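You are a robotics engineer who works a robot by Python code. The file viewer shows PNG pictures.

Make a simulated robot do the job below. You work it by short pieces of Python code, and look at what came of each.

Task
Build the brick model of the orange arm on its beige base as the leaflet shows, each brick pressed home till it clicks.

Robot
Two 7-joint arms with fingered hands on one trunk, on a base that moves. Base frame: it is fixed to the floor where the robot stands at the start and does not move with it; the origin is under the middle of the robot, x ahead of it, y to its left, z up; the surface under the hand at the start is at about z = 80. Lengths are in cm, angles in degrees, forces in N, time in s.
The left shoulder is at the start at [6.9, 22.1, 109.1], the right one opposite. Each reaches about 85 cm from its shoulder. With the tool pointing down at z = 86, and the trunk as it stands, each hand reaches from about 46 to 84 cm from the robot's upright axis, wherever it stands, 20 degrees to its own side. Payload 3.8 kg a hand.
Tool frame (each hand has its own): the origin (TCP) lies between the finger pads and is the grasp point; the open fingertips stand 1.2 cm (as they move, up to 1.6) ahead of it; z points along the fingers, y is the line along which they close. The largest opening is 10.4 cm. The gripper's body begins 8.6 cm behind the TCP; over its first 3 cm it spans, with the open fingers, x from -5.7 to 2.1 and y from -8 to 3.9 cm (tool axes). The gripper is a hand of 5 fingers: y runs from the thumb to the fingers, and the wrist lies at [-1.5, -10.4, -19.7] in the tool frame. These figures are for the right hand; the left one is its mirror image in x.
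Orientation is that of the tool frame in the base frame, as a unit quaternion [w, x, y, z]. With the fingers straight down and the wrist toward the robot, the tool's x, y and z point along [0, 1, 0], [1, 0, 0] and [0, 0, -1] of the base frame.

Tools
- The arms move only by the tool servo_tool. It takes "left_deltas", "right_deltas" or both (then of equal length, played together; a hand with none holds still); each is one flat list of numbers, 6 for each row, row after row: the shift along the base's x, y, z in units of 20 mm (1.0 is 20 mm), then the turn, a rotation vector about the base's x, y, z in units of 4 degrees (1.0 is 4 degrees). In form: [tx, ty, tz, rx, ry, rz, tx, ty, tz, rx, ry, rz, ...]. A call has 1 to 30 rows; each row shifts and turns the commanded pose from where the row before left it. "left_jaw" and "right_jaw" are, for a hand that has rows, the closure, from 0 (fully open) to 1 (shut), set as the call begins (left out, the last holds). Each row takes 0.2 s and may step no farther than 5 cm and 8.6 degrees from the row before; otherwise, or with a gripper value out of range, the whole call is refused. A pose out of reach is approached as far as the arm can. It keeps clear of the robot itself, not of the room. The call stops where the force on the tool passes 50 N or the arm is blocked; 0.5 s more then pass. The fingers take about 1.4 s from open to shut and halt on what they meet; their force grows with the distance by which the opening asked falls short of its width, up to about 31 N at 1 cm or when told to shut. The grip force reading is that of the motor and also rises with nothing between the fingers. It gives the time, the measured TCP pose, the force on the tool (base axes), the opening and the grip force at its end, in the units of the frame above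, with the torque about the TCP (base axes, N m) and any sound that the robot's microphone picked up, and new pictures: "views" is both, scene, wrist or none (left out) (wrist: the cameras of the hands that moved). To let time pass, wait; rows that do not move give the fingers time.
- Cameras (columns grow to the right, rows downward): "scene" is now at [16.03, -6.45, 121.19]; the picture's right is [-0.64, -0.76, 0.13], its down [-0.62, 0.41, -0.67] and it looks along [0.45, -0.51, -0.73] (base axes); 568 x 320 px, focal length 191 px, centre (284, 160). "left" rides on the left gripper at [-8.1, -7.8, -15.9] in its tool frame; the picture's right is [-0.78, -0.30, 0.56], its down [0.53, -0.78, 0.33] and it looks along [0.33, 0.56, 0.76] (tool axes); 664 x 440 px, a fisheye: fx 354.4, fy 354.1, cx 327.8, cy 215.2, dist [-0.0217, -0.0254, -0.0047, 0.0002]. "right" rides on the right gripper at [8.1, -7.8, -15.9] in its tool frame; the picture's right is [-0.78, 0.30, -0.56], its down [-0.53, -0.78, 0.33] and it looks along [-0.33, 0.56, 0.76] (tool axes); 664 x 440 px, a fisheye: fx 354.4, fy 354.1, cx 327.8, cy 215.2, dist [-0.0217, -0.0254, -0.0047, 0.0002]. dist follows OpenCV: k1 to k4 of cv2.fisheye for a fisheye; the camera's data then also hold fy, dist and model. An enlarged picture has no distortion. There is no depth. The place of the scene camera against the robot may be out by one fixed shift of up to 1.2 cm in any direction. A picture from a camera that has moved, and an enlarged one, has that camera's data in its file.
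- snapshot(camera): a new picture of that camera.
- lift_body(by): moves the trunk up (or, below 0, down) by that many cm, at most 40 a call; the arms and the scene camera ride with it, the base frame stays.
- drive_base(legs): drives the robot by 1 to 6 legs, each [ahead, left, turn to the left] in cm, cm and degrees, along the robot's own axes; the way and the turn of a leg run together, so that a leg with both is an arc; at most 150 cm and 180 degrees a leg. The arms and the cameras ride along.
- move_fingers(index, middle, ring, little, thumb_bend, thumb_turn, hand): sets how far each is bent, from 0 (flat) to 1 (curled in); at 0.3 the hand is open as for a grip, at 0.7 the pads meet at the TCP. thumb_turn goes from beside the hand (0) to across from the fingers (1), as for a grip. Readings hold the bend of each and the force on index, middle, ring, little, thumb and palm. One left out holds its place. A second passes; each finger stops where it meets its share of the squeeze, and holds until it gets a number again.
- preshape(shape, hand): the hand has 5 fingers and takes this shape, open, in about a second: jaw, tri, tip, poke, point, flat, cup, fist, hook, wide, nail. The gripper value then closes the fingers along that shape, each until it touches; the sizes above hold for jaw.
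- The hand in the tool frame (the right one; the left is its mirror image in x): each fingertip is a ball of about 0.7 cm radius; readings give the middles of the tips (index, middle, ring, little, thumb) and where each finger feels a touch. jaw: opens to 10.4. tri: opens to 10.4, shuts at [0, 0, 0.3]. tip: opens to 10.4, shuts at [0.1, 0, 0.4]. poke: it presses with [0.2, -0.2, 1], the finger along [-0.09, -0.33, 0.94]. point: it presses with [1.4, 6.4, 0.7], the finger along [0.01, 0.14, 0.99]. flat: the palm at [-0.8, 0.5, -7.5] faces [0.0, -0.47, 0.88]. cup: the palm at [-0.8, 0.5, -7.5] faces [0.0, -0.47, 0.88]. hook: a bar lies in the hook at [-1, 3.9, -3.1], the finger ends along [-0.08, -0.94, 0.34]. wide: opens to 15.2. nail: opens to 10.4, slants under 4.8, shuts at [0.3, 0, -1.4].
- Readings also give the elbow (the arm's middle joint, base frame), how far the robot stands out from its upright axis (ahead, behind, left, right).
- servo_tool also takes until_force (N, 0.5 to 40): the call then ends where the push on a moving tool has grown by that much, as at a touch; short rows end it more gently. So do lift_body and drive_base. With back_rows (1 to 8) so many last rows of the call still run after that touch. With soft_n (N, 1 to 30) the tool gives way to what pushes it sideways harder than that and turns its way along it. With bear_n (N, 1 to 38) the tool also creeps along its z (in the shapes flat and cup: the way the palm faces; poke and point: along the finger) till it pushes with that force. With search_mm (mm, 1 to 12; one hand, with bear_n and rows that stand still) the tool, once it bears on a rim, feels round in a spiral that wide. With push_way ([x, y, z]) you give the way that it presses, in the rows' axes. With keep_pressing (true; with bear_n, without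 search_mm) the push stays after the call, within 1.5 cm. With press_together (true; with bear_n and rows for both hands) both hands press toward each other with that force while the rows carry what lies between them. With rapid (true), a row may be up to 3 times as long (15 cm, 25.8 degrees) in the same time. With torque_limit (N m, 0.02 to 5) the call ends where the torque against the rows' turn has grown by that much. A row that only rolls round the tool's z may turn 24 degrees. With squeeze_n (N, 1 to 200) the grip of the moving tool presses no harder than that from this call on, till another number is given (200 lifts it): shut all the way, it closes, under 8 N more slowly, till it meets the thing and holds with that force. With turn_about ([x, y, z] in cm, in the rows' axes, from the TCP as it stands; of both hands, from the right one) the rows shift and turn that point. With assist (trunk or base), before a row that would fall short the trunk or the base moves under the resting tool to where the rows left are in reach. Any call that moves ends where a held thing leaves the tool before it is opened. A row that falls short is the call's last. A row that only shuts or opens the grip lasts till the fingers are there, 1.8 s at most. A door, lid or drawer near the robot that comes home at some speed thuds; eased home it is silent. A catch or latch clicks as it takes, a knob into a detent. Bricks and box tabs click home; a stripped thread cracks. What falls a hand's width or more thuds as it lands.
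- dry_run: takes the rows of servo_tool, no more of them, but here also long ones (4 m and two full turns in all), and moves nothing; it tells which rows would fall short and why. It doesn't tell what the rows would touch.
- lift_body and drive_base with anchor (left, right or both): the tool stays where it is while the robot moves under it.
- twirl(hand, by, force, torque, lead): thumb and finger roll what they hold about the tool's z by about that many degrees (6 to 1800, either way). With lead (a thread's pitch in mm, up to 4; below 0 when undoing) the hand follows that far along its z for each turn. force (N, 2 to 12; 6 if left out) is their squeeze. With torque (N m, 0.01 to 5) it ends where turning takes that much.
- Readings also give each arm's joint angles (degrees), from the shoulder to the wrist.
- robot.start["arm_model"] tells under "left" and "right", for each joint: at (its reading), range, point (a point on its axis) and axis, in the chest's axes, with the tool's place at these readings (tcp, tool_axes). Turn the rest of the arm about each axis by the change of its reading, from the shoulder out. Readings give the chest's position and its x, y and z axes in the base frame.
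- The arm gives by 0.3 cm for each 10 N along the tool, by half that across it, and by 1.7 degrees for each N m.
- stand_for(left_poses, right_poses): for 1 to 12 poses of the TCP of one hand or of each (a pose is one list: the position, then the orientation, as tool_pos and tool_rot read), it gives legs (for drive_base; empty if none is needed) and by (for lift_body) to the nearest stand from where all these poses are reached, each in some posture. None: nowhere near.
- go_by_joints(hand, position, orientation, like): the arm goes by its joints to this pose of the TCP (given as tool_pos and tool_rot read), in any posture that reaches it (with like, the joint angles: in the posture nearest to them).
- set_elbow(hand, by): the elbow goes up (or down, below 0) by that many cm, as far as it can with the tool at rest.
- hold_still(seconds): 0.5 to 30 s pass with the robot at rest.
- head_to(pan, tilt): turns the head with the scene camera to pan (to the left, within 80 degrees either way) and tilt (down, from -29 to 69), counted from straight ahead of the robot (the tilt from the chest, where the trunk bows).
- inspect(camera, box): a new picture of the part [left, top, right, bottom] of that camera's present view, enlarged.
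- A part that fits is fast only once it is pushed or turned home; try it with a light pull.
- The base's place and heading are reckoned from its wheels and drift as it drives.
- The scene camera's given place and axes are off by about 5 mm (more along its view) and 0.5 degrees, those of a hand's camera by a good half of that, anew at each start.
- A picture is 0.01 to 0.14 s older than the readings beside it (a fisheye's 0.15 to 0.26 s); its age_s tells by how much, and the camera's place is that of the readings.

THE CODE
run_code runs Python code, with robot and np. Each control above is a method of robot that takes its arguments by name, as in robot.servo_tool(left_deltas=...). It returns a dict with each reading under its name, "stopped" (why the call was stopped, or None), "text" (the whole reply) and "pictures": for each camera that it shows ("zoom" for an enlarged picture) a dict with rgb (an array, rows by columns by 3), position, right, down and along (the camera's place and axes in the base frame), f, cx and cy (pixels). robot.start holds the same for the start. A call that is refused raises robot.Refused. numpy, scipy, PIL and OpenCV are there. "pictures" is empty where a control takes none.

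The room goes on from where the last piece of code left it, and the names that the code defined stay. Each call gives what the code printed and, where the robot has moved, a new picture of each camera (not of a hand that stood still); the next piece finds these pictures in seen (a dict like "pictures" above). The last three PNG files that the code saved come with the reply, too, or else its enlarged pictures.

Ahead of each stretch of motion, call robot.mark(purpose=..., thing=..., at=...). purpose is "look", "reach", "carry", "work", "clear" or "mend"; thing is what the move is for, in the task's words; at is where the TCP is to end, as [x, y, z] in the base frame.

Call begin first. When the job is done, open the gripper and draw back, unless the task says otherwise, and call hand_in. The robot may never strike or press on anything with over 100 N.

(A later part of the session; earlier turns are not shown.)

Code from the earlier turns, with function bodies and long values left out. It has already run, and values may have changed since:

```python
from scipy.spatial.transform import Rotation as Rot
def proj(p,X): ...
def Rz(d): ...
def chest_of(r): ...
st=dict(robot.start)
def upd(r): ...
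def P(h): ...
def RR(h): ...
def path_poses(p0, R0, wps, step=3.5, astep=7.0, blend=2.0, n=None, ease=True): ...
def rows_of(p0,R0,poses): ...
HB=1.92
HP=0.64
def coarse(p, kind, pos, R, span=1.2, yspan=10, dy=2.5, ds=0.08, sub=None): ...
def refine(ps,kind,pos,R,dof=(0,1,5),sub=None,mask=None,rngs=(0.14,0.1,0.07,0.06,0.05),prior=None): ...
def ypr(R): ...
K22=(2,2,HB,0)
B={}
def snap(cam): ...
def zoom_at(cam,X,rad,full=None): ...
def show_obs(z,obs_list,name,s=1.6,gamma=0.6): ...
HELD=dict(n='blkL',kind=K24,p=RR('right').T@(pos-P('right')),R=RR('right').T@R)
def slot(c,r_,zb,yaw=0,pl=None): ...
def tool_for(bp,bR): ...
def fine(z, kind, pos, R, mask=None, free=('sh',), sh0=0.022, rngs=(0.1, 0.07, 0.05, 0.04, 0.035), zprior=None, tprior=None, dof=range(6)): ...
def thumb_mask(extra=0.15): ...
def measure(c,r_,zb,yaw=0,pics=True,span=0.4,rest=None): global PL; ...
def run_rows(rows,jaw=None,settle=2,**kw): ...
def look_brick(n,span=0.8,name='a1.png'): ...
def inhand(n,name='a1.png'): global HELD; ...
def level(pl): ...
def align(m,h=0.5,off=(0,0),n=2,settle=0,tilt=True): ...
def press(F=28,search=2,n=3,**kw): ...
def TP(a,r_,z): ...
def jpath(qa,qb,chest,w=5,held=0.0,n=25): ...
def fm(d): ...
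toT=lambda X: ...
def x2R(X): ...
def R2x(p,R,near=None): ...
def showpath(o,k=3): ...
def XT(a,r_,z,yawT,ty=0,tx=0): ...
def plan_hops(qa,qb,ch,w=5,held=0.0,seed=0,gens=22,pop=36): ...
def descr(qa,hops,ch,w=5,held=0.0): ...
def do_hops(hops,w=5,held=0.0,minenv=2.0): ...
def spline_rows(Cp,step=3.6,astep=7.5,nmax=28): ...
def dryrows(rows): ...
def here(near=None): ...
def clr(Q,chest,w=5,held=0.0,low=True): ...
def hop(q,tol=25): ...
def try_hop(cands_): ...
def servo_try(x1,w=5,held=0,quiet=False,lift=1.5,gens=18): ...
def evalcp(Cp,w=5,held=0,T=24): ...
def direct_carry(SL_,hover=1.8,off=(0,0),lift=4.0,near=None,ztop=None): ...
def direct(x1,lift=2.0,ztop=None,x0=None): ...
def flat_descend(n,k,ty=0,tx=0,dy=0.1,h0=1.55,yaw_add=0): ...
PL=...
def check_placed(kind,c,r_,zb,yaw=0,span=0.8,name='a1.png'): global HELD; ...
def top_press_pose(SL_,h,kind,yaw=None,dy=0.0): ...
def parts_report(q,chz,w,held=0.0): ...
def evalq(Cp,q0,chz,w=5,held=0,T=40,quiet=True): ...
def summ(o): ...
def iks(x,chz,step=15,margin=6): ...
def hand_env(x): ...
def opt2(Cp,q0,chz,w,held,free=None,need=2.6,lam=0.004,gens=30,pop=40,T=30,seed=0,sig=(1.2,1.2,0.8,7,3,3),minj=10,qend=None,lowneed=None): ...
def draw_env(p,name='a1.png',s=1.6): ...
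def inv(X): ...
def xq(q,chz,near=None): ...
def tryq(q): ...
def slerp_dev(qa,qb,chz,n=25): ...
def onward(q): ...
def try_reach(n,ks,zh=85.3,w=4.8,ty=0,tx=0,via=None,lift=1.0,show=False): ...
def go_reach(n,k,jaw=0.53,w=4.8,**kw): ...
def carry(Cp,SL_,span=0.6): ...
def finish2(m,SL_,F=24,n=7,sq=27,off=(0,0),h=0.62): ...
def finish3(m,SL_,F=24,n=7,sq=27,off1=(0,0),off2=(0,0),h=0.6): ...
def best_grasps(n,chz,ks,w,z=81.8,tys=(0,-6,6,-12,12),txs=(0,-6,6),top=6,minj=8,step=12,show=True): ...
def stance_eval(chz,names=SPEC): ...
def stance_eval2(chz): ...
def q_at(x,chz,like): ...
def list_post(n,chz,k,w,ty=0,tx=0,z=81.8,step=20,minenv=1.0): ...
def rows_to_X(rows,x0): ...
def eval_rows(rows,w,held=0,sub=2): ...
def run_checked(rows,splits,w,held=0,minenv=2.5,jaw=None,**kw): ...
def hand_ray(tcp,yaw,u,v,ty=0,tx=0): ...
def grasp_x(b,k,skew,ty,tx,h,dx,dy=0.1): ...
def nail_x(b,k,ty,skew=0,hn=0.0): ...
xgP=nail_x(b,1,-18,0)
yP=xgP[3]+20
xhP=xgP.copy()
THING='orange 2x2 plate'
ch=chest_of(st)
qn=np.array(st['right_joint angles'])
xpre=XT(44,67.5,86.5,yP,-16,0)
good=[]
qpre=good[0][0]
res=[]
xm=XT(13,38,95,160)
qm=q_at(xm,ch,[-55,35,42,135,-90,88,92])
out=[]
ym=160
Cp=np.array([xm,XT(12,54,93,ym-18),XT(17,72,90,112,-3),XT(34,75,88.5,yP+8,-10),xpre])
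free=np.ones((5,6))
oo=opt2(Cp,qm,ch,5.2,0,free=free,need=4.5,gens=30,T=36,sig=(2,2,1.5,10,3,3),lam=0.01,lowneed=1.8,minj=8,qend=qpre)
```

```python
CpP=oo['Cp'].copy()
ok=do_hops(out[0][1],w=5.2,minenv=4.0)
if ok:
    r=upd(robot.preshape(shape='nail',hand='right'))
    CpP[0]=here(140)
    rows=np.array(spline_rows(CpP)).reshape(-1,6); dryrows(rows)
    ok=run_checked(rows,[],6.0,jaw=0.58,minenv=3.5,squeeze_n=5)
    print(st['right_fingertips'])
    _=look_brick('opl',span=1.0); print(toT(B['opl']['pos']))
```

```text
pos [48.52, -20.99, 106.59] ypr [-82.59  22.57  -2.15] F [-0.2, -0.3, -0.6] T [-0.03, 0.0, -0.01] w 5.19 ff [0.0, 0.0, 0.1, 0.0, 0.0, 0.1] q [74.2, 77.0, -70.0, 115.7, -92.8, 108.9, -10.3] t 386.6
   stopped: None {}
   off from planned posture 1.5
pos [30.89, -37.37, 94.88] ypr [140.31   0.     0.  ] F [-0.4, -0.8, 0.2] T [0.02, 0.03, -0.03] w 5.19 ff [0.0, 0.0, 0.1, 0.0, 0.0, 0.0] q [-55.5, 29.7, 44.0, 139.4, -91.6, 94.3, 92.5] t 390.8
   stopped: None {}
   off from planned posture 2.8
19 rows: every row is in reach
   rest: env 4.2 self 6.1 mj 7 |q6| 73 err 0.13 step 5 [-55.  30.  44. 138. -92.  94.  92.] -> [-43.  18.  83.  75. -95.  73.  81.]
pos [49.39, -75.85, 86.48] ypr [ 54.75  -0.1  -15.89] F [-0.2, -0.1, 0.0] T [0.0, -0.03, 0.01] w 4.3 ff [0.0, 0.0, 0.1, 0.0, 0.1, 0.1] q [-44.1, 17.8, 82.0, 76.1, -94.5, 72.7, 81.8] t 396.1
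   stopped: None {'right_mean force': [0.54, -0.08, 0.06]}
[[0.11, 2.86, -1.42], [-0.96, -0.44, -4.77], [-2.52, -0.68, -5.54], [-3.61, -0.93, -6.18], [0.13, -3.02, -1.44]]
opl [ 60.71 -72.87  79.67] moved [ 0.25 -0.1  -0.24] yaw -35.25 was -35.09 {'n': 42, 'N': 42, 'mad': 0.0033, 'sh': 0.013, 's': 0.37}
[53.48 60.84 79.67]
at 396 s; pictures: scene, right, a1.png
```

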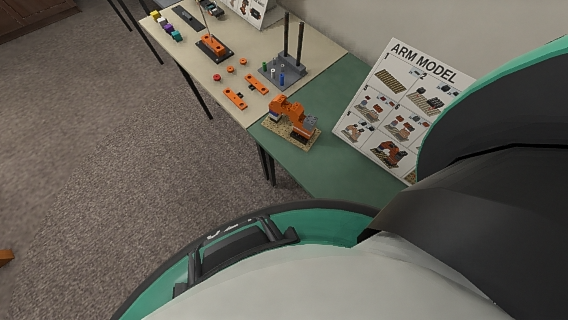

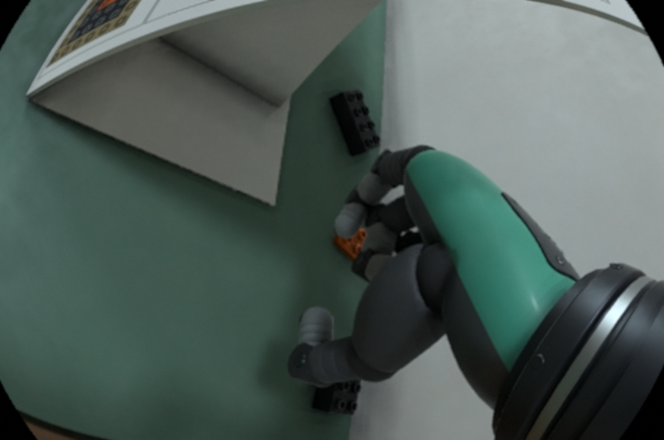

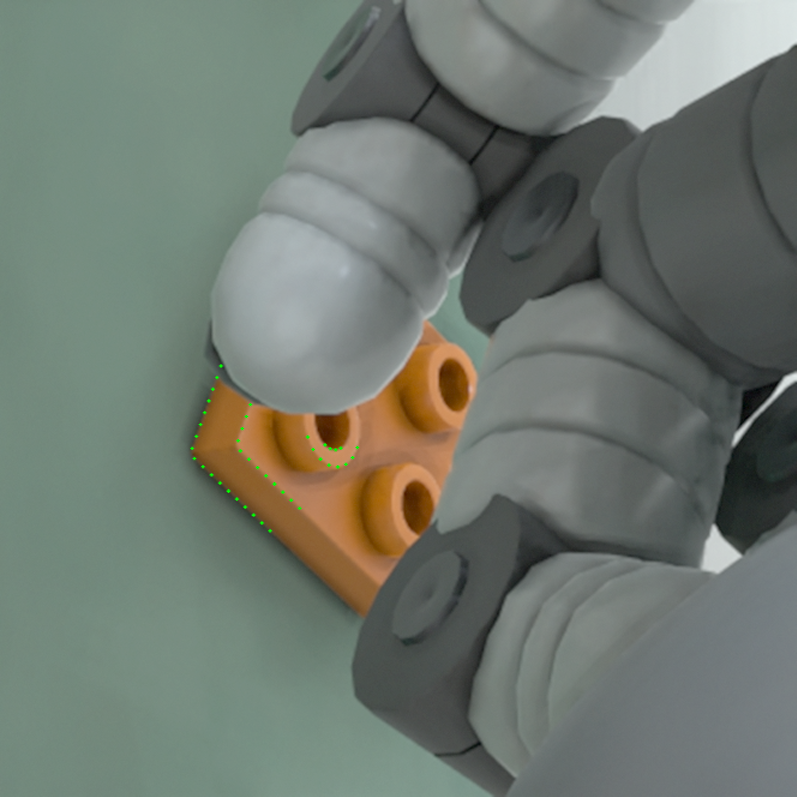

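```python
import inspect as _i
x0=here(); print(x0, TP(x0[:3]) if False else '')
Cp=np.array([x0,x0+(xhP-x0)*0.35+np.array([0,0,0.6,0,0,0]),x0+(xhP-x0)*0.75+np.array([0,0,0.6,0,0,0]),xhP])
rows=np.array(spline_rows(Cp)).reshape(-1,6); print(len(rows))
oo=eval_rows(rows,4.3); print(summ(oo)); print(np.round(oo['env'],1))
dryrows(rows)
fr=snap('right'); 
from PIL import Image
Image.fromarray(fr['rgb']).save('a1.png')
fs=snap('scene'); Image.fromarray(fs['rgb']).resize((1136,640)).save('a2.png')
```

```text
[ 49.39 -75.85  86.48  54.72 -15.89  -0.11] 
6
env 1.8 self 13.8 mj 22 |q6| 64 err 0.04 step 2 [-44.  18.  82.  75. -94.  73.  81.] -> [-33.  32.  73.  58. -99.  64.  80.]
[5.2 5.3 5.4 5.8 6.3 5.5 4.4 3.4 2.6 2.3 2.1 2.  1.8]
6 rows: every row is in reach
at 396 s; pictures: scene, a1.png, a2.png
```

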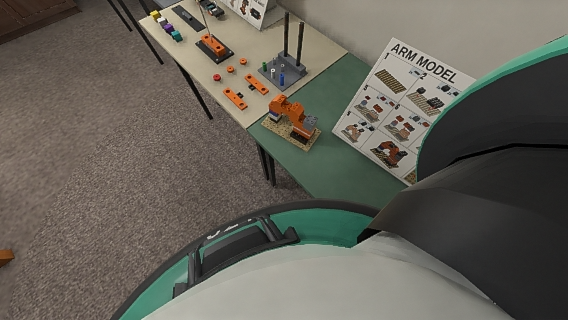

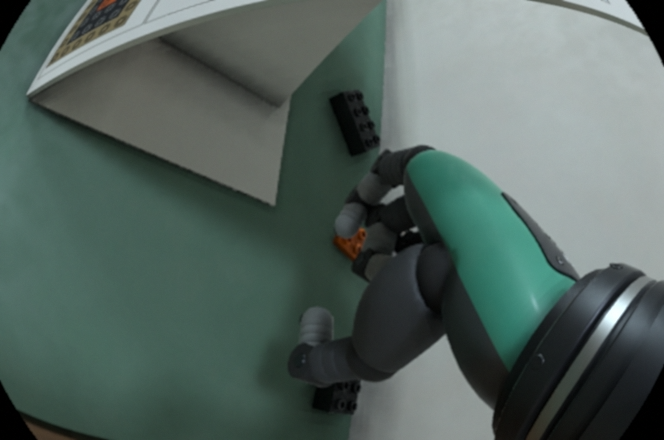

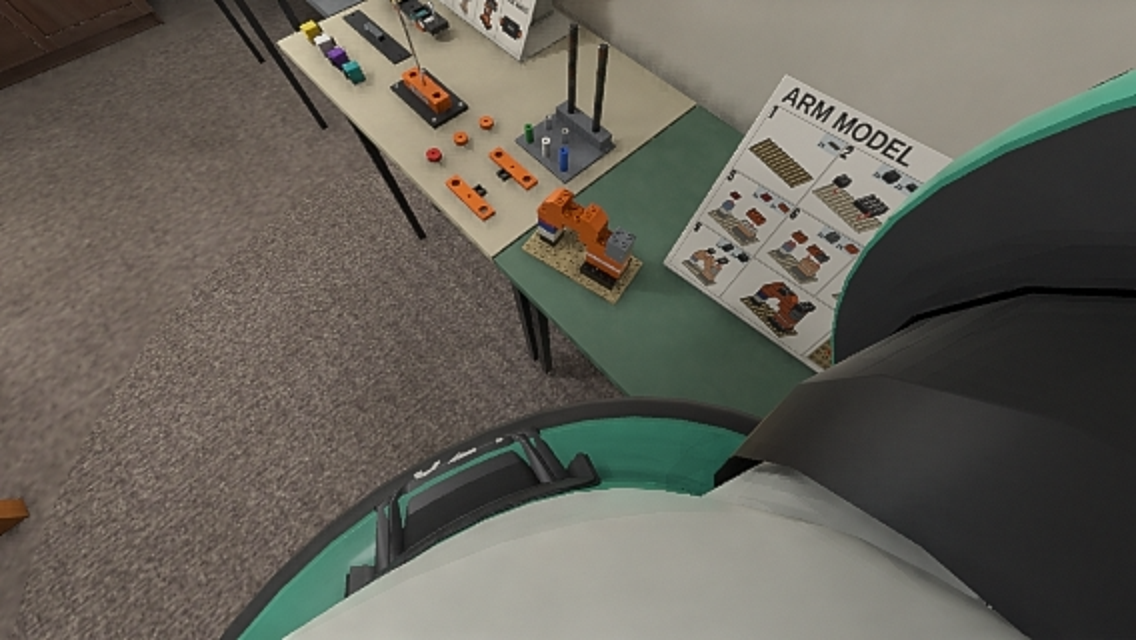

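```python
robot.mark(purpose='reach',thing=THING,at=[float(v) for v in xgP[:3]])
r=run_rows(rows)
z=look_brick('opl')
print(toT(B['opl']['pos']))
```

```text
pos [60.03, -72.51, 82.9] ypr [ 54.63   0.01 -17.76] F [-1.4, 1.4, 0.1] T [0.02, 0.01, -0.05] w 4.3 ff [0.0, 0.1, 0.0, 0.0, 0.0, 0.1] q [-33.5, 32.4, 72.0, 59.3, -98.0, 63.9, 80.8] t 397.7
   stopped: None {'right_mean force': [-0.3, 0.28, -0.29]}
opl [ 60.59 -73.08  80.04] moved [-0.12 -0.21  0.37] yaw -35.15 was -35.25 {'n': 235, 'N': 240, 'mad': 0.0029, 'sh': 0.023, 's': 0.7}
[53.44 61.08 80.04]
at 398 s; pictures: scene, right, a1.png
```

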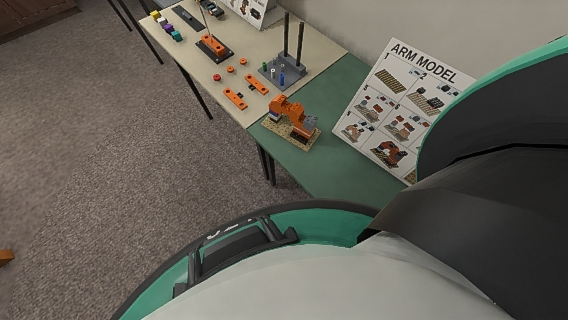

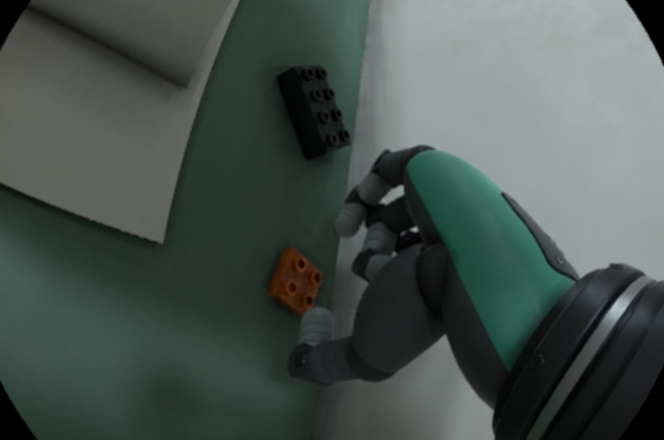

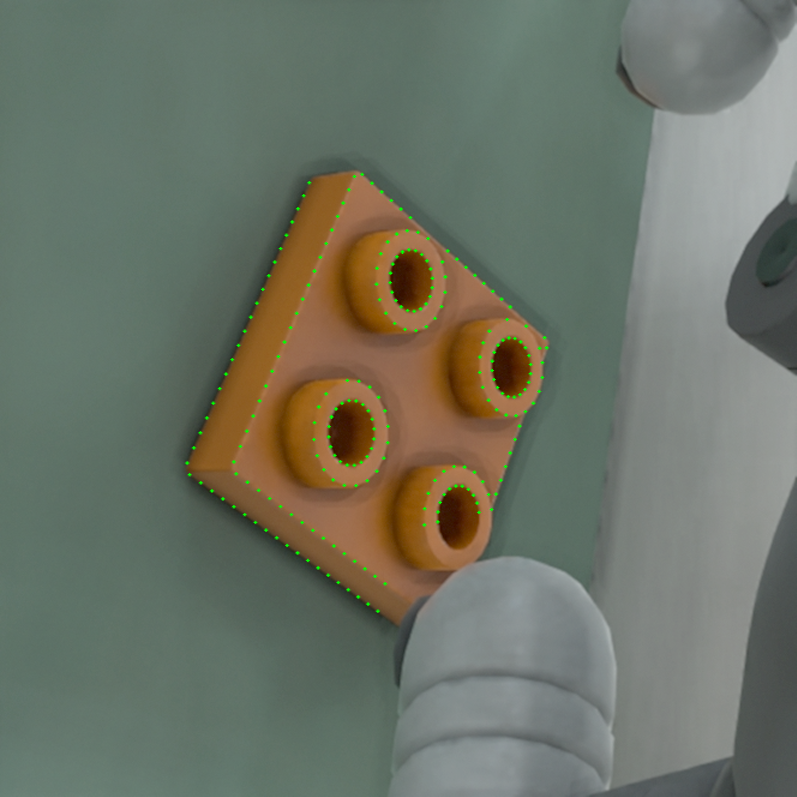

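```python
xgP=nail_x(B['opl'],1,-18,0); print(xgP, toT(xgP[:3]))
x0=here()
xa=xgP.copy(); xa[2]+=1.6
Cp=np.array([x0,(x0+xa)/2+np.array([0,0,0.3,0,0,0]),xa])
p0,R0_=P('right'),RR('right')
rows1=np.array(rows_of(p0,R0_,path_poses(p0,R0_,[(xa[:3],x2R(xa))],n=2,ease=False))).reshape(-1,6)
rows2=np.zeros((4,6)); rows2[:,2]=-0.25
oo=eval_rows(np.vstack([rows1,rows2]),4.3); print(summ(oo)); print(np.round(oo['env'],2))
print(st['right_fingertips'])
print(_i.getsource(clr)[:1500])
```

```text
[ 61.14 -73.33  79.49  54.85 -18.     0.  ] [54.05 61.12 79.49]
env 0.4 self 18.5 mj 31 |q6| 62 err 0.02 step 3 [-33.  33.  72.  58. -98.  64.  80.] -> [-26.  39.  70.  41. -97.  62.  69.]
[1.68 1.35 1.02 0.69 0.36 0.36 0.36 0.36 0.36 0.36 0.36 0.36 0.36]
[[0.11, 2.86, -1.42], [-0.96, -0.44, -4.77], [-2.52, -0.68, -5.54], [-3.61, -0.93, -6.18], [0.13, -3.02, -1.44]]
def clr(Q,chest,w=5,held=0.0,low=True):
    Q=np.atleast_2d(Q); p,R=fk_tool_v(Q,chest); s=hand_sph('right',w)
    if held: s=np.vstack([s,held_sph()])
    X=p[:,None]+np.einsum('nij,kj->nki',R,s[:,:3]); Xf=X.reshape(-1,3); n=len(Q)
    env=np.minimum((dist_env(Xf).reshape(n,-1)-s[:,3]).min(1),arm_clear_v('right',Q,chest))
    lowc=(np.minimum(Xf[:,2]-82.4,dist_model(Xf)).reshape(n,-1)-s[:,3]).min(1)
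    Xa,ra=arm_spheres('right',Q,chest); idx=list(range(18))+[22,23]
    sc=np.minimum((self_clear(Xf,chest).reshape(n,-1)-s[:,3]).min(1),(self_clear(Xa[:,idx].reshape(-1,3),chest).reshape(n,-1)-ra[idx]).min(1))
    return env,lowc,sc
at 398 s; pictures: none, as the robot has not moved
```

```python
robot.mark(purpose='reach',thing=THING,at=[float(v) for v in xgP[:3]])
rows2=np.zeros((4,6)); rows2[:,2]=[-0.3,-0.25,-0.2,-0.15]
r=run_rows(np.vstack([rows1,rows2]),settle=0,until_force=3)
print(r['text'][:900])
print(here())
```

```text
pos [61.06, -73.29, 79.49] ypr [ 54.81  -0.21 -17.79] F [0.5, -0.2, 1.0] T [0.06, -0.01, 0.03] w 4.43 ff [0.7, 0.0, 0.0, 0.0, 0.0, 0.0] q [-27.9, 37.6, 69.6, 44.8, -96.2, 61.8, 71.7] t 400.3
   stopped: stopped in row 6 (right hand): the force on the tool changed by as much as was asked; the commanded pose now lies on the row's line, as far along as the tool got {'right_touch': [[0.48, 2.58, -0.71], None, None, None, None], 'stopped in row 6 (right hand)': "the force on the tool changed by as much as was asked; the commanded pose now lies on the row's line, as far along as the tool got"}
time: 400.3
left_tool_pos: [32.43, 9.78, 128.84]
left_tool_rot: [0.0, 0.339, 0.941, 0.0]
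left_ft_force: [0.2, 0.1, -0.6]
left_torque: [-0.01, 0.02, 0.0]
left_gripper_width: 10.35
left_grip_force: 0.1
left_shape: jaw
left_bend: [0.3, 0.3, 0.3, 0.3, 0.3, 0.97]
left_finger forces: [0.0, 0.0, 0.0, 0.0, 0.1, 0.0]
left_fingertips: [[-0.61, 5.79, 0.29], [1.09, 5.99, 0.32], [2.76, 5.97, -0.01], [4.32, 5.76, -1.94], [-0.03, -5.93, 0.22]]
left_joint angles: [82.8, 2.9, -43.6, 86.2, 34.1, -115.5, 49.3]
left_elbow: [1.08, 9.26, 126.24]
right_tool_pos: [61.06, -73.29, 79.49]
right_tool_rot: [0.148, 0.299, 0.942, -0.045]
right_ft_force: [0.5, -0.2, 1.0]
right_torque: [0.06, -0.01, 0.03]
right_gripper_width: 4.43
right_grip_force: 0.1
right_shape: nail
right_bend: [0.63, 0.93, 0.95, 0.96, 0.4, 1.0]
right_finger forces: [0.7, 0.0, 0.0, 0.0, 0.0, 0.0]
right_fingertips: [[0.11, 2.86, -1.42], [-0.96, -0.44
[ 61.06 -73.29  79.49  54.75 -17.79  -0.22]
at 400 s; pictures: scene, right
```

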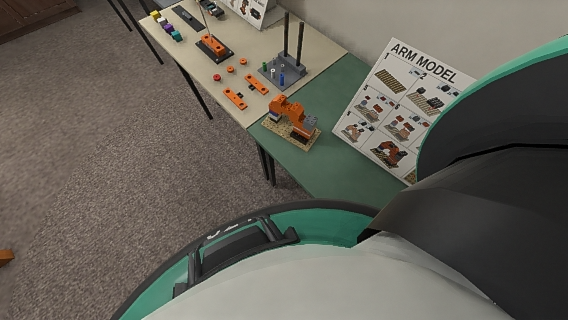

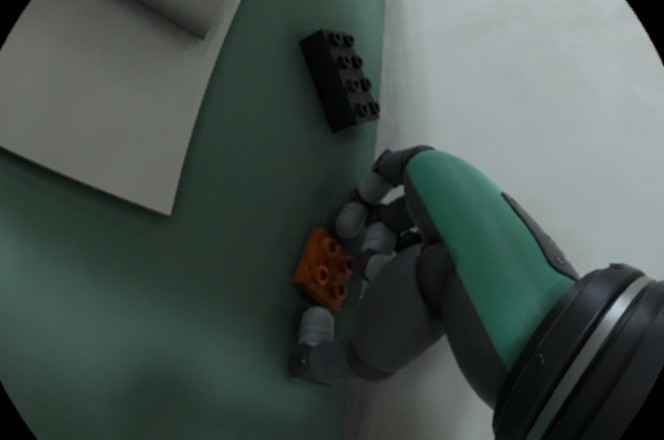

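```python
r=run_rows(np.zeros((6,6)),jaw=1.0,settle=0,squeeze_n=5,bear_n=3,push_way=(0,0,-1))
print(st['right_fingertips'])
inhand('opl')
```

```text
pos [60.95, -73.44, 79.58] ypr [ 54.76  -0.11 -17.84] F [-0.6, 0.2, 2.3] T [0.0, 0.03, -0.05] w 2.62 ff [6.9, 0.0, 0.0, 0.0, 6.9, 0.1] q [-28.0, 37.6, 69.6, 44.9, -96.2, 61.8, 71.8] t 402.6
   stopped: None {'right_mean force': [0.17, -0.83, 3.13], 'right_touch': [[0.1, 1.52, -0.93], None, None, None, [-0.03, -1.58, -0.97]]}
[[0.2, 2.05, -1.46], [-0.88, -0.31, -5.68], [-2.45, -0.56, -6.37], [-3.68, -0.7, -6.96], [0.19, -2.18, -1.52]]
in hand [ 0.47  0.   -0.46] world [ 60.47 -73.1   79.87] [-35.11  -0.05   0.07] {'n': 203, 'N': 215, 'mad': 0.0035, 'sh': 0.024} tips [[0.2, 2.05, -1.46], [-0.88, -0.31, -5.68], [-2.45, -0.56, -6.37], [-3.68, -0.7, -6.96], [0.19, -2.18, -1.52]]
at 403 s; pictures: scene, right, a1.png
```

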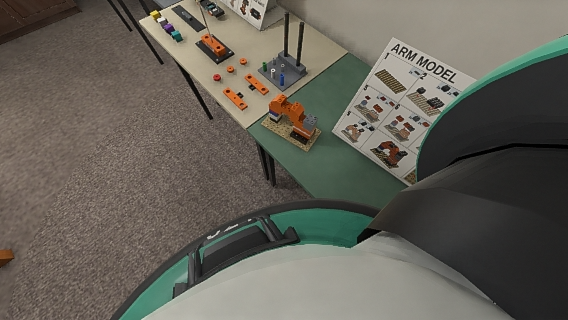

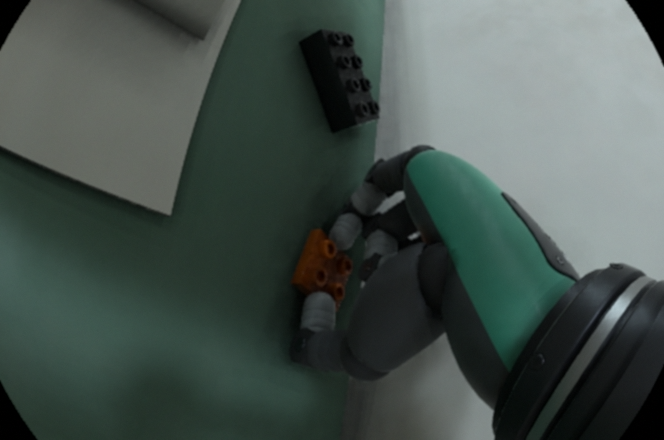

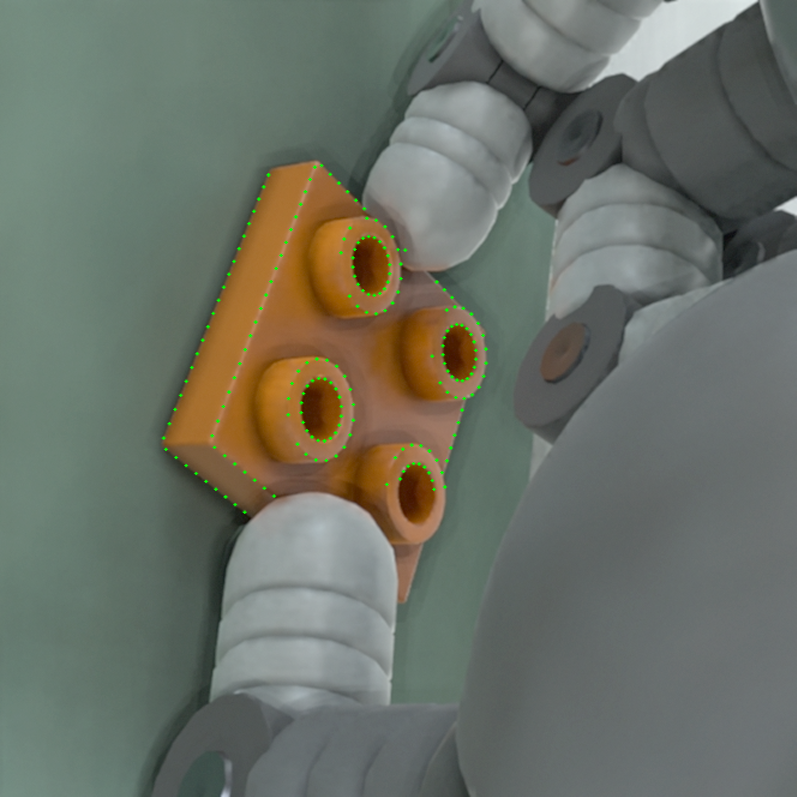

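```python
SLOT=(9.5,2.5,5*HB+HP,0)
print(slot(*SLOT)[0], toT(slot(*SLOT)[0]))
```

```text
[ 39.02 -17.87  90.85] [14.03 16.81 90.85]
at 403 s; pictures: none, as the robot has not moved
```

```python
x0=here(); q0=np.array(st['right_joint angles'],float); ch=chest_of(st)
for yw in (0,90,180,270):
    bp,bR=slot(9.5,2.5,5*HB+HP,yw,pl=level(PL)); tp,tR=tool_for(bp+[0,0,1.6],bR)
    x1=R2x(tp,tR,140); print(yw,x1,'yawT',x1[3]+20)
res={}
for yw in (0,90,180,270):
    bp,bR=slot(9.5,2.5,5*HB+HP,yw,pl=level(PL)); tp,tR=tool_for(bp+[0,0,1.6],bR)
    x1=R2x(tp,tR,140)
    if not 60<x1[3]<200: continue
    a=x0.copy(); a[2]+=3.0; a[:3]+=TP(-1,0,0)-TP(0,0,0)
    c=x1.copy(); c[2]+=2.2
    mid=CpP[::-1].copy()
    mid[:,4]=[-18,-16,-14,-15,-17]
    mid[:,3]=x0[3]+(x1[3]-x0[3])*np.array([0,0.1,0.35,0.68,0.88])
    Cp=np.vstack([x0,a,mid,c,x1])
    o=evalq(Cp,q0,ch,2.6,1,T=60); print(yw,summ(o)); print(np.round(o['env'][::3],1), np.round(o['low'][::3],1)); res[yw]=o
```

```text
0 [ 38.95 -18.46  92.16  -8.14 -17.79  -0.05] yawT 11.861587121095823
90 [ 39.61 -17.96  92.16  81.86 -17.79  -0.05] yawT 101.86158712109581
180 [ 39.11 -17.3   92.16 171.86 -17.79  -0.05] yawT 191.86158712109582
270 [ 38.45 -17.8   92.16 261.86 -17.79  -0.05] yawT 281.8615871210958
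90 env 0.5 self -8.9 mj 0 |q6| 62 err 23.63 step 50 [-27.  38.  70.  42. -96.  62.  70.] -> [  86.  -23.  147.  135. -164.  104.    7.]
[0.5 2.2 4.1 6.1 5.1 4.8 6.2 6.3 6.6 6.9 7.9 9.3 8.6 9.4 7.6 6.7 6.  5.7 4.  3.8] [-4.3 -1.8  0.1  1.7  2.8  3.6  4.3  4.8  5.2  5.7  6.3  7.   9.   9.1 12.4  6.2  9.5  8.9 12.6  9.6]
180 env 0.5 self 3.6 mj 8 |q6| 62 err 0.18 step 6 [-27.  38.  70.  42. -96.  62.  70.] -> [   1.   33.    4.  108. -104.  104.   71.]
[ 0.5  2.2  4.2  6.2  5.   5.   6.4  6.3  6.8  7.3  8.8  9.9 11.2 11.9 12.3 11.5 10.5  9.4  8.2  7. ] [-4.3 -1.8  0.1  1.7  2.8  3.6  4.3  4.8  5.2  5.7  6.3  7.1  8.   8.8  9.5 10.1 10.5 10.2  3.8  0.7]
at 403 s; pictures: none, as the robot has not moved
```

```python
Cp=res[180]['Cp'].copy()
# start after two slow lifting rows
lift0=np.zeros((2,6)); d=(TP(-1,0,0)-TP(0,0,0))*0.15; lift0[:,:3]=(np.array([d[0],d[1],0.8]))/2
xs=x0.copy(); xs[:3]+=2*np.array([d[0],d[1],0.8])
Cp[0]=xs; Cp[1]=xs+np.r_[(TP(-2.5,0.5,0)-TP(0,0,0))[:2],2.6,0,0,0]
free=np.zeros((len(Cp),6)); free[2:-2]=1
qs=q_at(xs,q0,ch) if False else q0
o=opt2(Cp,qs,ch,2.6,1,free=free,need=3.5,gens=25,T=40,minj=12,sig=(2,2,1,7,3,3))
print(summ(o)); print(np.round(o['Cp'],1)); print(np.round(o['env'],1)); print(np.round(o['low'],1))
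rowsC=np.vstack([lift0,np.array(spline_rows(o['Cp'])).reshape(-1,6)]); print(len(rowsC))
oo=eval_rows(rowsC,2.6,1); print(summ(oo))
dryrows(rowsC)
```

```text
env 0.8 self 5.4 mj 11 |q6| 63 err 0.22 step 7 [-30.  36.  71.  49. -96.  63.  74.] -> [   0.   36.    2.  108. -101.  101.   72.]
[[ 60.7 -73.3  81.2  54.7 -17.8  -0.1]
 [ 58.2 -72.9  83.8  54.7 -17.8  -0.1]
 [ 47.4 -76.7  86.5  64.  -17.7  -1.3]
 [ 37.9 -80.1  88.4  67.  -15.   -2.4]
 [ 27.4 -67.1  89.4  94.5 -12.9  -3.7]
 [ 32.2 -42.9  92.2 135.1 -13.9  -3.5]
 [ 35.1 -31.4  94.  162.4 -14.9  -2.2]
 [ 39.1 -17.3  94.4 171.9 -17.8  -0. ]
 [ 39.1 -17.3  92.2 171.9 -17.8  -0. ]]
[0.8 2.1 3.2 4.4 6.2 6.3 5.7 5.1 4.8 5.  5.5 6.1 6.  5.6 5.2 4.9 4.5 4.2 4.2 5.  5.7 6.4 7.1 7.6 8.  8.3 8.5 8.1 7.7 7.5 7.3 7.2 7.2 7.2 7.2 7.2 7.1
 7.  6.8 6.5]
[-2.7 -1.6 -0.6  0.2  1.   1.6  2.1  2.6  3.   3.4  3.7  4.   4.3  4.5  4.8  5.   5.2  5.4  5.6  5.9  6.2  6.5  6.9  7.2  7.6  8.   8.3  8.7  9.
  9.3  9.5  9.8 10.   7.9  5.5  3.3  1.9  1.   0.4 -0.3]
30
env 0.5 self 5.4 mj 11 |q6| 62 err 0.11 step 4 [-27.  38.  70.  42. -96.  62.  70.] -> [   0.   36.    2.  108. -101.  102.   71.]
30 rows: every row is in reach
at 403 s; pictures: scene
```

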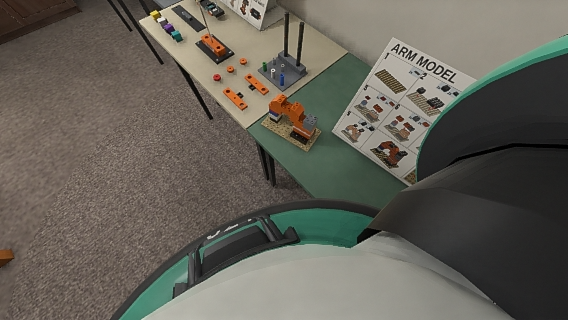

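```python
oo=eval_rows(rowsC,2.6,0); print(np.round(oo['low'][-14:],1))
robot.mark(purpose='carry',thing=THING,at=[float(v) for v in o['Cp'][-1][:3]-np.array([0,0,1.6])])
ok=run_checked(rowsC,[13],2.6,held=1,minenv=0.4)
SLOT=(9.5,2.5,5*HB+HP,180)
if ok: m=measure(*SLOT,span=0.6)
```

```text
[ 9.6  9.8  9.9  9.2  7.6  6.1  4.6  3.3  2.1  1.4  0.8  0.3 -0.  -0.3]
   rest: env 0.5 self 5.4 mj 11 |q6| 62 err 0.11 step 4 [-27.  38.  70.  42. -96.  62.  70.] -> [   0.   36.    2.  108. -101.  102.   71.]
pos [31.59, -70.22, 89.09] ypr [ 87.96  -3.25 -13.62] F [-0.1, -0.1, 0.2] T [0.05, 0.0, -0.01] w 2.56 ff [4.5, 0.0, 0.0, 0.1, 4.5, 0.0] q [-56.4, -1.7, 82.3, 93.4, -82.0, 96.1, 54.0] t 405.9
   stopped: None {'right_touch': [[-0.23, 1.46, -0.83], None, None, None, [-0.25, -1.71, -0.72]]}
   rest: env 3.9 self 6.1 mj 9 |q6| 96 err 0.11 step 4 [-56.  -1.  82.  92. -82.  96.  54.] -> [   1.   38.    1.  107. -100.  100.   72.]
pos [39.33, -17.18, 91.97] ypr [171.89  -0.14 -18.1 ] F [0.4, -0.1, -0.3] T [-0.03, -0.04, 0.0] w 2.53 ff [4.2, 0.1, 0.0, 0.1, 4.0, 0.0] q [0.2, 46.6, -4.2, 108.8, -92.8, 91.6, 72.8] t 410.1
   stopped: None {'right_mean force': [-0.13, 0.13, 0.08], 'right_touch': [[-0.23, 1.55, -0.76], None, None, None, [-0.2, -1.69, -0.75]]}
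held {'n': 135, 'N': 215, 'mad': 0.009, 'sh': 0.029} in hand [ 0.97 -0.51 -1.13] shift [ 0.5  -0.51 -0.67] [-2.25 -0.73 -4.3 ] | plate [ 40.2  -11.48  79.86] [-98.07   0.01   0.29] {'n': 1370, 'N': 1497, 'mad': 0.0068, 'sh': 0.025} 0.35
ERROR plate axes [0.63 0.52 2.  ] ypr [-2.17  1.02  3.91]
at 410 s; pictures: scene, right, a1.png
```

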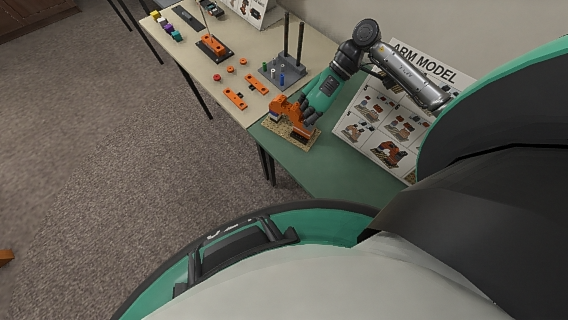

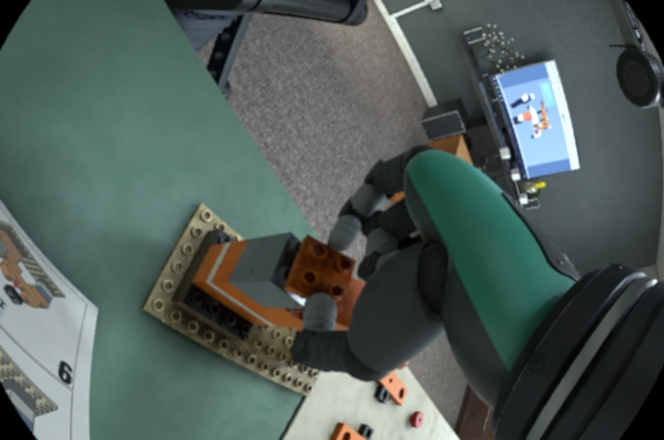

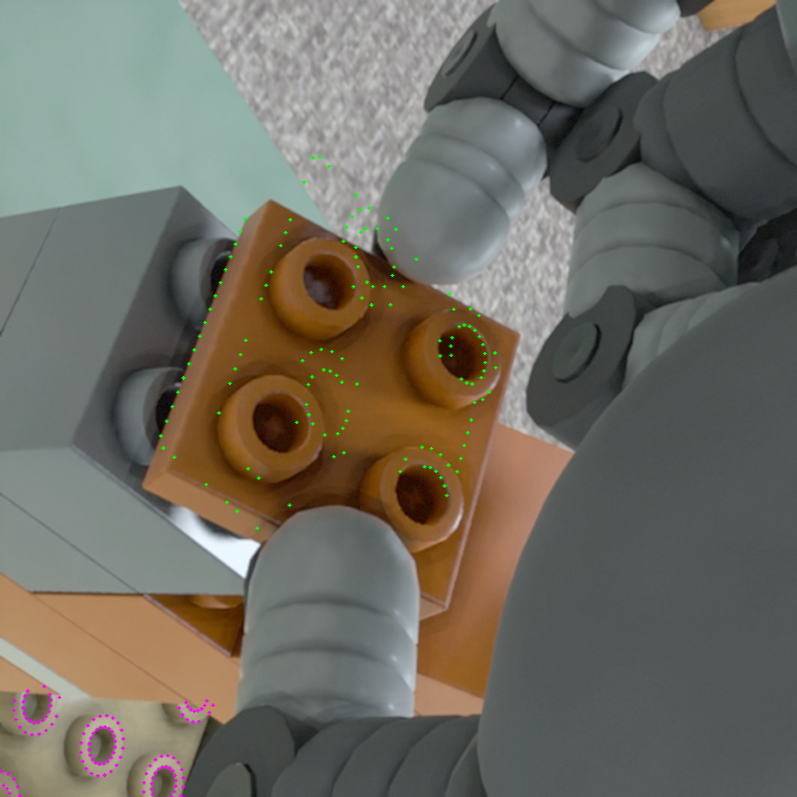

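```python
def refit_tilt(angs=range(-50,51,5),R_in=None,p_in=None):
    kind=HELD['kind']; Rt,Pt=RR('right'),P('right')
    R0_=Rt@(R_in if R_in is not None else HELD['R']); p0=Pt+Rt@(p_in if p_in is not None else HELD['p'])
    z=zoom_at('right',p0+[0,0,0.6],4.2); tm=thumb_mask(); piv=p0+R0_@np.array([0,0,0.45])
    out=[]
    for a in angs:
        dR=Rot.from_rotvec(np.radians(a)*Rt[:,1]).as_matrix(); Ra=dR@R0_; pa=piv+dR@(p0-piv)
        s,pp,pR=coarse(z,kind,pa,Ra,span=0.6,yspan=6,dy=3,ds=0.07); out.append((s,a,pp,pR))
    print([(a,round(float(s),2)) for s,a,_,_ in out])
    s,a,pos,R=max(out,key=lambda t:t[0])
    pos,R,info,_=refine(z,kind,pos,R,dof=range(6),mask=tm,rngs=(0.2,0.14,0.1,0.07,0.05))
    pos,R,info,o=fine(z,kind,pos,R,tm)
    HELD['p']=Rt.T@(pos-Pt); HELD['R']=Rt.T@R
    print(a,info,'in hand',HELD['p'],'world',pos,ypr(R)); show_obs(z,[(o,pos,R)],'a1.png',1.2)
R_in0=x2R(np.array([0,0,0,54.76,-17.84,-0.11])).T@Rz(-35.11)
refit_tilt(R_in=R_in0,p_in=np.array([0.47,0,-0.46]))
```

```text
[(-50, 0.34), (-45, 0.36), (-40, 0.4), (-35, 0.44), (-30, 0.46), (-25, 0.45), (-20, 0.43), (-15, 0.37), (-10, 0.33), (-5, 0.25), (0, 0.21), (5, 0.2), (10, 0.18), (15, 0.13), (20, 0.08), (25, 0.06), (30, 0.04), (35, 0.04), (40, -0.01), (45, 0.03), (50, 0.04)]
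-30 {'n': 204, 'N': 221, 'mad': 0.0038, 'sh': 0.032} in hand [ 0.25 -0.16 -0.1 ] world [ 39.45 -17.47  91.98] [ 82.88 -24.93  -1.56]
at 410 s; pictures: a1.png
```

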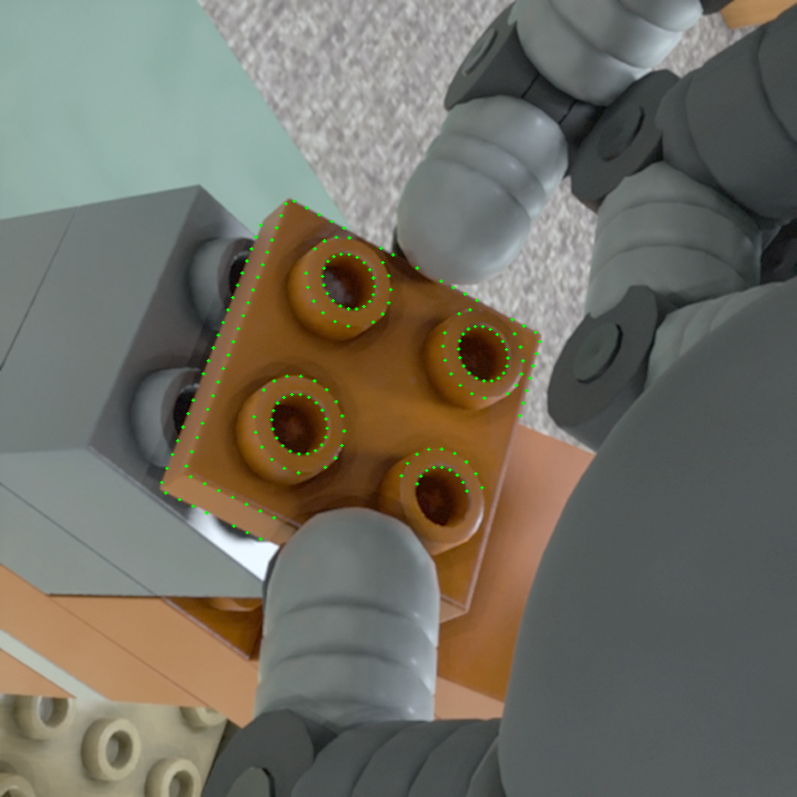

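```python
m=measure(*SLOT,span=0.25)
p0,R0_=P('right'),RR('right'); dR=m['bR']@m['R'].T
goal=m['bp']+PL[1]@np.array([0,0,0.8]); p1=goal+dR@(p0-m['pos'])
rows=np.array(rows_of(p0,R0_,path_poses(p0,R0_,[(p1,dR@R0_)],n=5,ease=False))).reshape(-1,6)
print(R2x(p1,dR@R0_,170)); oo=eval_rows(rows,2.6,0); print(summ(oo), np.round(oo['low'],1)); dryrows(rows)
```

```text
held {'n': 206, 'N': 222, 'mad': 0.0047, 'sh': 0.032} in hand [ 0.24 -0.14 -0.07] shift [-0.01  0.02  0.03] [0.07 0.03 0.16] | plate [ 40.2  -11.48  79.85] [-98.07   0.02   0.29] {'n': 1363, 'N': 1486, 'mad': 0.0069, 'sh': 0.025} 0.32
ERROR plate axes [-0.39  0.14  1.23] ypr [ 0.9  24.88  1.12]
[ 39.13 -17.56  91.44 171.     6.79  -0.84]
env 6.3 self 21.4 mj 11 |q6| 92 err 0.04 step 3 [  1.  46.  -5. 108. -93.  92.  72.] -> [ 23.  47. -28.  94. -92. 104.  90.] [-0.2 -0.3 -0.3 -0.4 -0.4 -0.5 -0.5 -0.5 -0.5 -0.5 -0.6]
5 rows: every row is in reach
at 410 s; pictures: scene, a1.png
```

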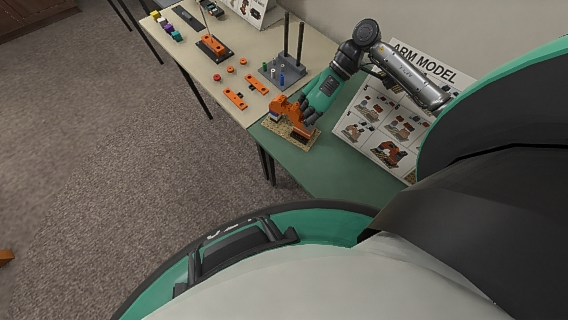

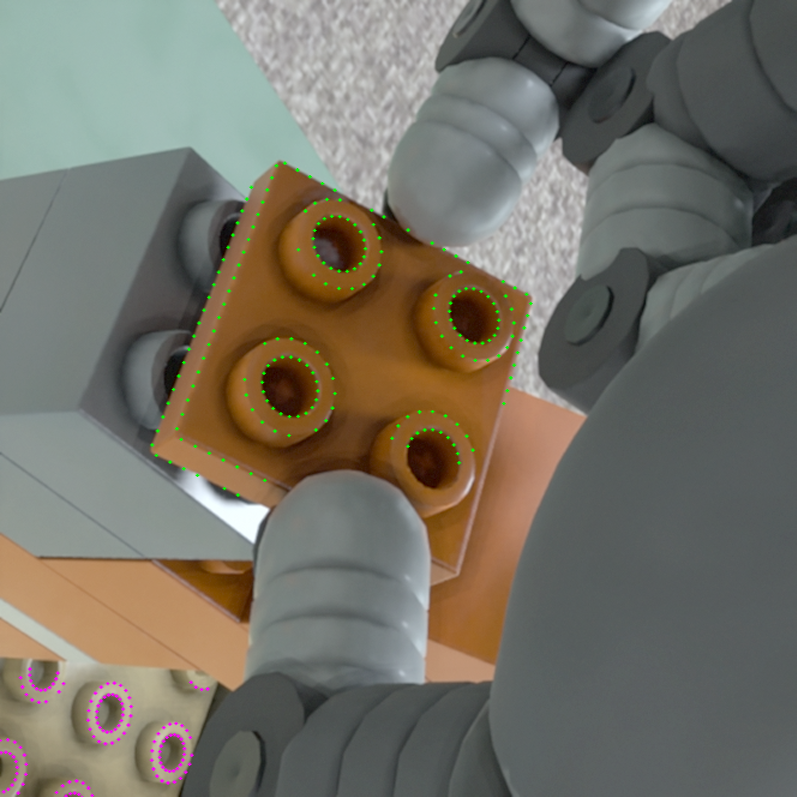

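```python
robot.mark(purpose='carry',thing=THING,at=[float(v) for v in p1-[0,0,0.6]])
r=run_rows(rows,settle=2)
m=measure(*SLOT,span=0.3)
```

```text
pos [38.86, -17.67, 91.57] ypr [171.09  -0.85   6.82] F [-0.3, -0.6, -0.1] T [-0.01, -0.01, 0.0] w 2.54 ff [4.2, 0.0, 0.1, 0.0, 4.1, 0.0] q [23.5, 47.5, -28.1, 95.9, -90.8, 103.2, 90.9] t 411.8
   stopped: None {'right_mean force': [0.0, 0.29, -0.06], 'right_touch': [[-0.21, 1.5, -0.77], None, None, None, [-0.23, -1.72, -0.7]]}
held {'n': 200, 'N': 209, 'mad': 0.0049, 'sh': 0.034} in hand [ 0.12 -0.28 -0.19] shift [-0.12 -0.14 -0.12] [-0.29  0.3   1.07] | plate [ 40.08 -11.5   80.02] [-97.97   0.09  -0.11] {'n': 1089, 'N': 1376, 'mad': 0.0067, 'sh': 0.024} 0.26
ERROR plate axes [-0.04 -0.09  0.88] ypr [-0.2 -0.4 -0.7]
at 412 s; pictures: scene, right, a1.png
```

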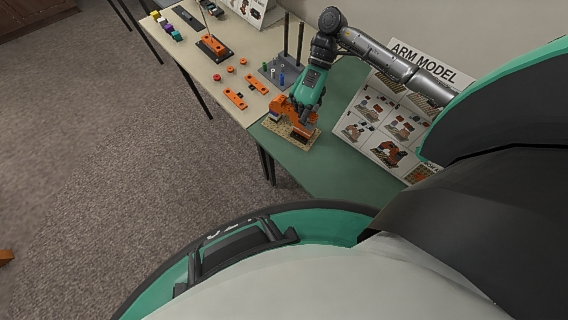

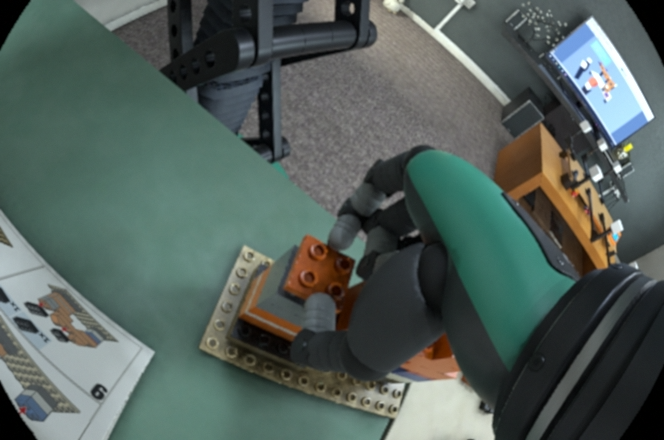

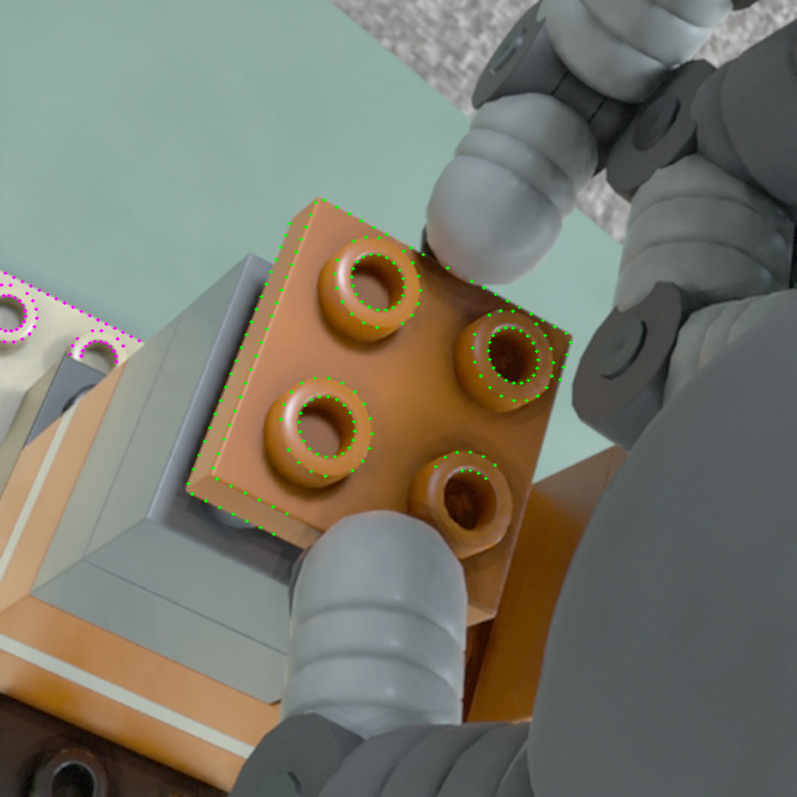

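```python
from PIL import ImageDraw
def overlay_box(z,items,name='a2.png',s=1.3):
    im=Image.fromarray(z['rgb']).resize((int(z['rgb'].shape[1]*s),int(z['rgb'].shape[0]*s))); d=ImageDraw.Draw(im)
    for (kind,pos,R,col) in items:
        X,Y,H=kind[0]*0.8-0.025,kind[1]*0.8-0.025,kind[2]
        c=np.array([[sx*X,sy*Y,zz] for zz in (0,H) for sx,sy in ((-1,-1),(1,-1),(1,1),(-1,1))]); u=(proj(z,pos+c@R.T)+0.5)*s
        for i,j in [(0,1),(1,2),(2,3),(3,0),(4,5),(5,6),(6,7),(7,4),(0,4),(1,5),(2,6),(3,7)]:
            for t in np.linspace(0,1,25):
                p=u[i]*(1-t)+u[j]*t; d.ellipse([p[0]-1,p[1]-1,p[0]+1,p[1]+1],fill=col)
    im.save(name)
gp,gR=slot(9.5,2.5,4*HB+HP,0)
overlay_box(m['z'],[(K22,gp,gR,(255,0,0))])
```

```text
at 412 s; pictures: a2.png
```

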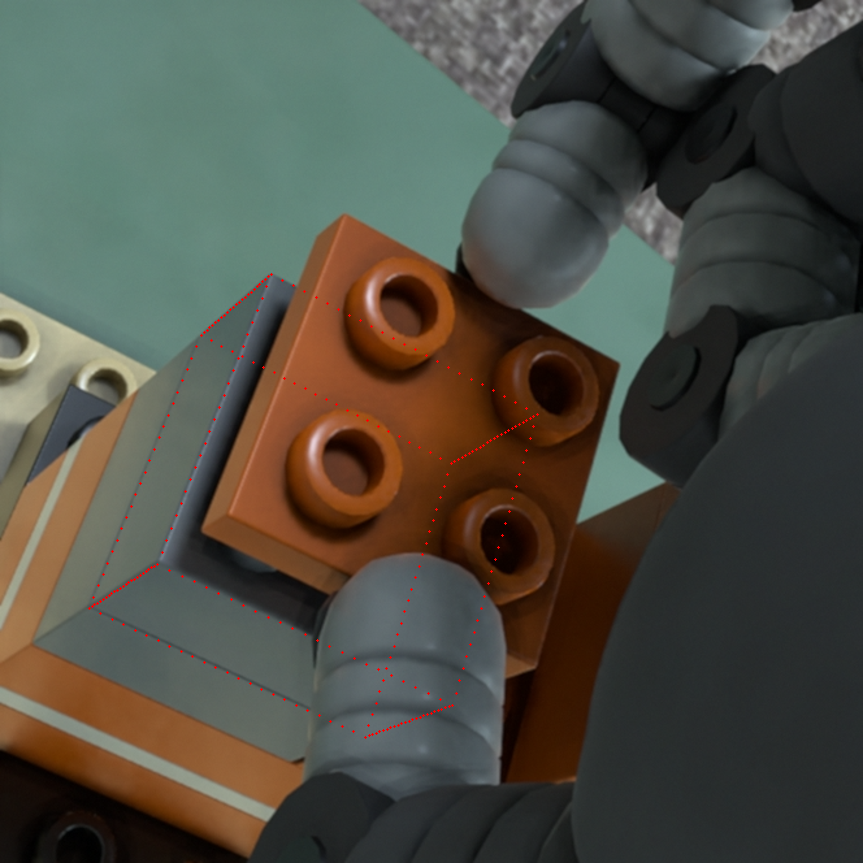

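```python
robot.mark(purpose='carry',thing=THING,at=[float(v) for v in P('right')-[0,0,0.6]])
r=align(m,h=0.45,n=2,settle=0,tilt=False)
r=press(F=3.5,search=0,n=4,push_way=(0,0,-1))
m=measure(*SLOT,span=0.3)
```

```text
pos [39.03, -17.67, 91.13] ypr [171.08  -0.94   6.74] F [-0.9, 0.3, -0.2] T [-0.01, 0.01, -0.01] w 2.54 ff [4.1, 0.0, 0.0, 0.1, 4.1, 0.0] q [24.8, 49.3, -31.1, 95.3, -89.2, 100.8, 90.1] t 412.6
   stopped: None {'right_touch': [[-0.24, 1.5, -0.69], None, None, None, [-0.2, -1.7, -0.76]]}
pos [39.11, -17.68, 91.05] ypr [171.02  -0.86   6.65] F [0.0, -1.3, 2.9] T [0.04, -0.03, 0.04] w 2.58 ff [6.6, 0.0, 0.0, 0.1, 6.2, 0.0] q [24.8, 49.1, -31.2, 95.0, -89.4, 100.7, 89.7] t 414.0
   stopped: None {'right_mean force': [-0.13, -0.3, 2.47], 'right_touch': [[-0.24, 1.51, -0.76], None, None, None, [-0.19, -1.74, -0.67]]}
held {'n': 209, 'N': 217, 'mad': 0.0038, 'sh': 0.032} in hand [ 0.16 -0.17 -0.09] shift [0.03 0.1  0.1 ] [ 0.54  1.33 -0.19] | plate [ 40.14 -11.49  79.95] [-97.76   0.07   0.06] {'n': 1070, 'N': 1335, 'mad': 0.0066, 'sh': 0.026} 0.25
ERROR plate axes [0.01 0.   0.33] ypr [ 0.07 -1.53 -0.68]
at 414 s; pictures: scene, right, a1.png
```

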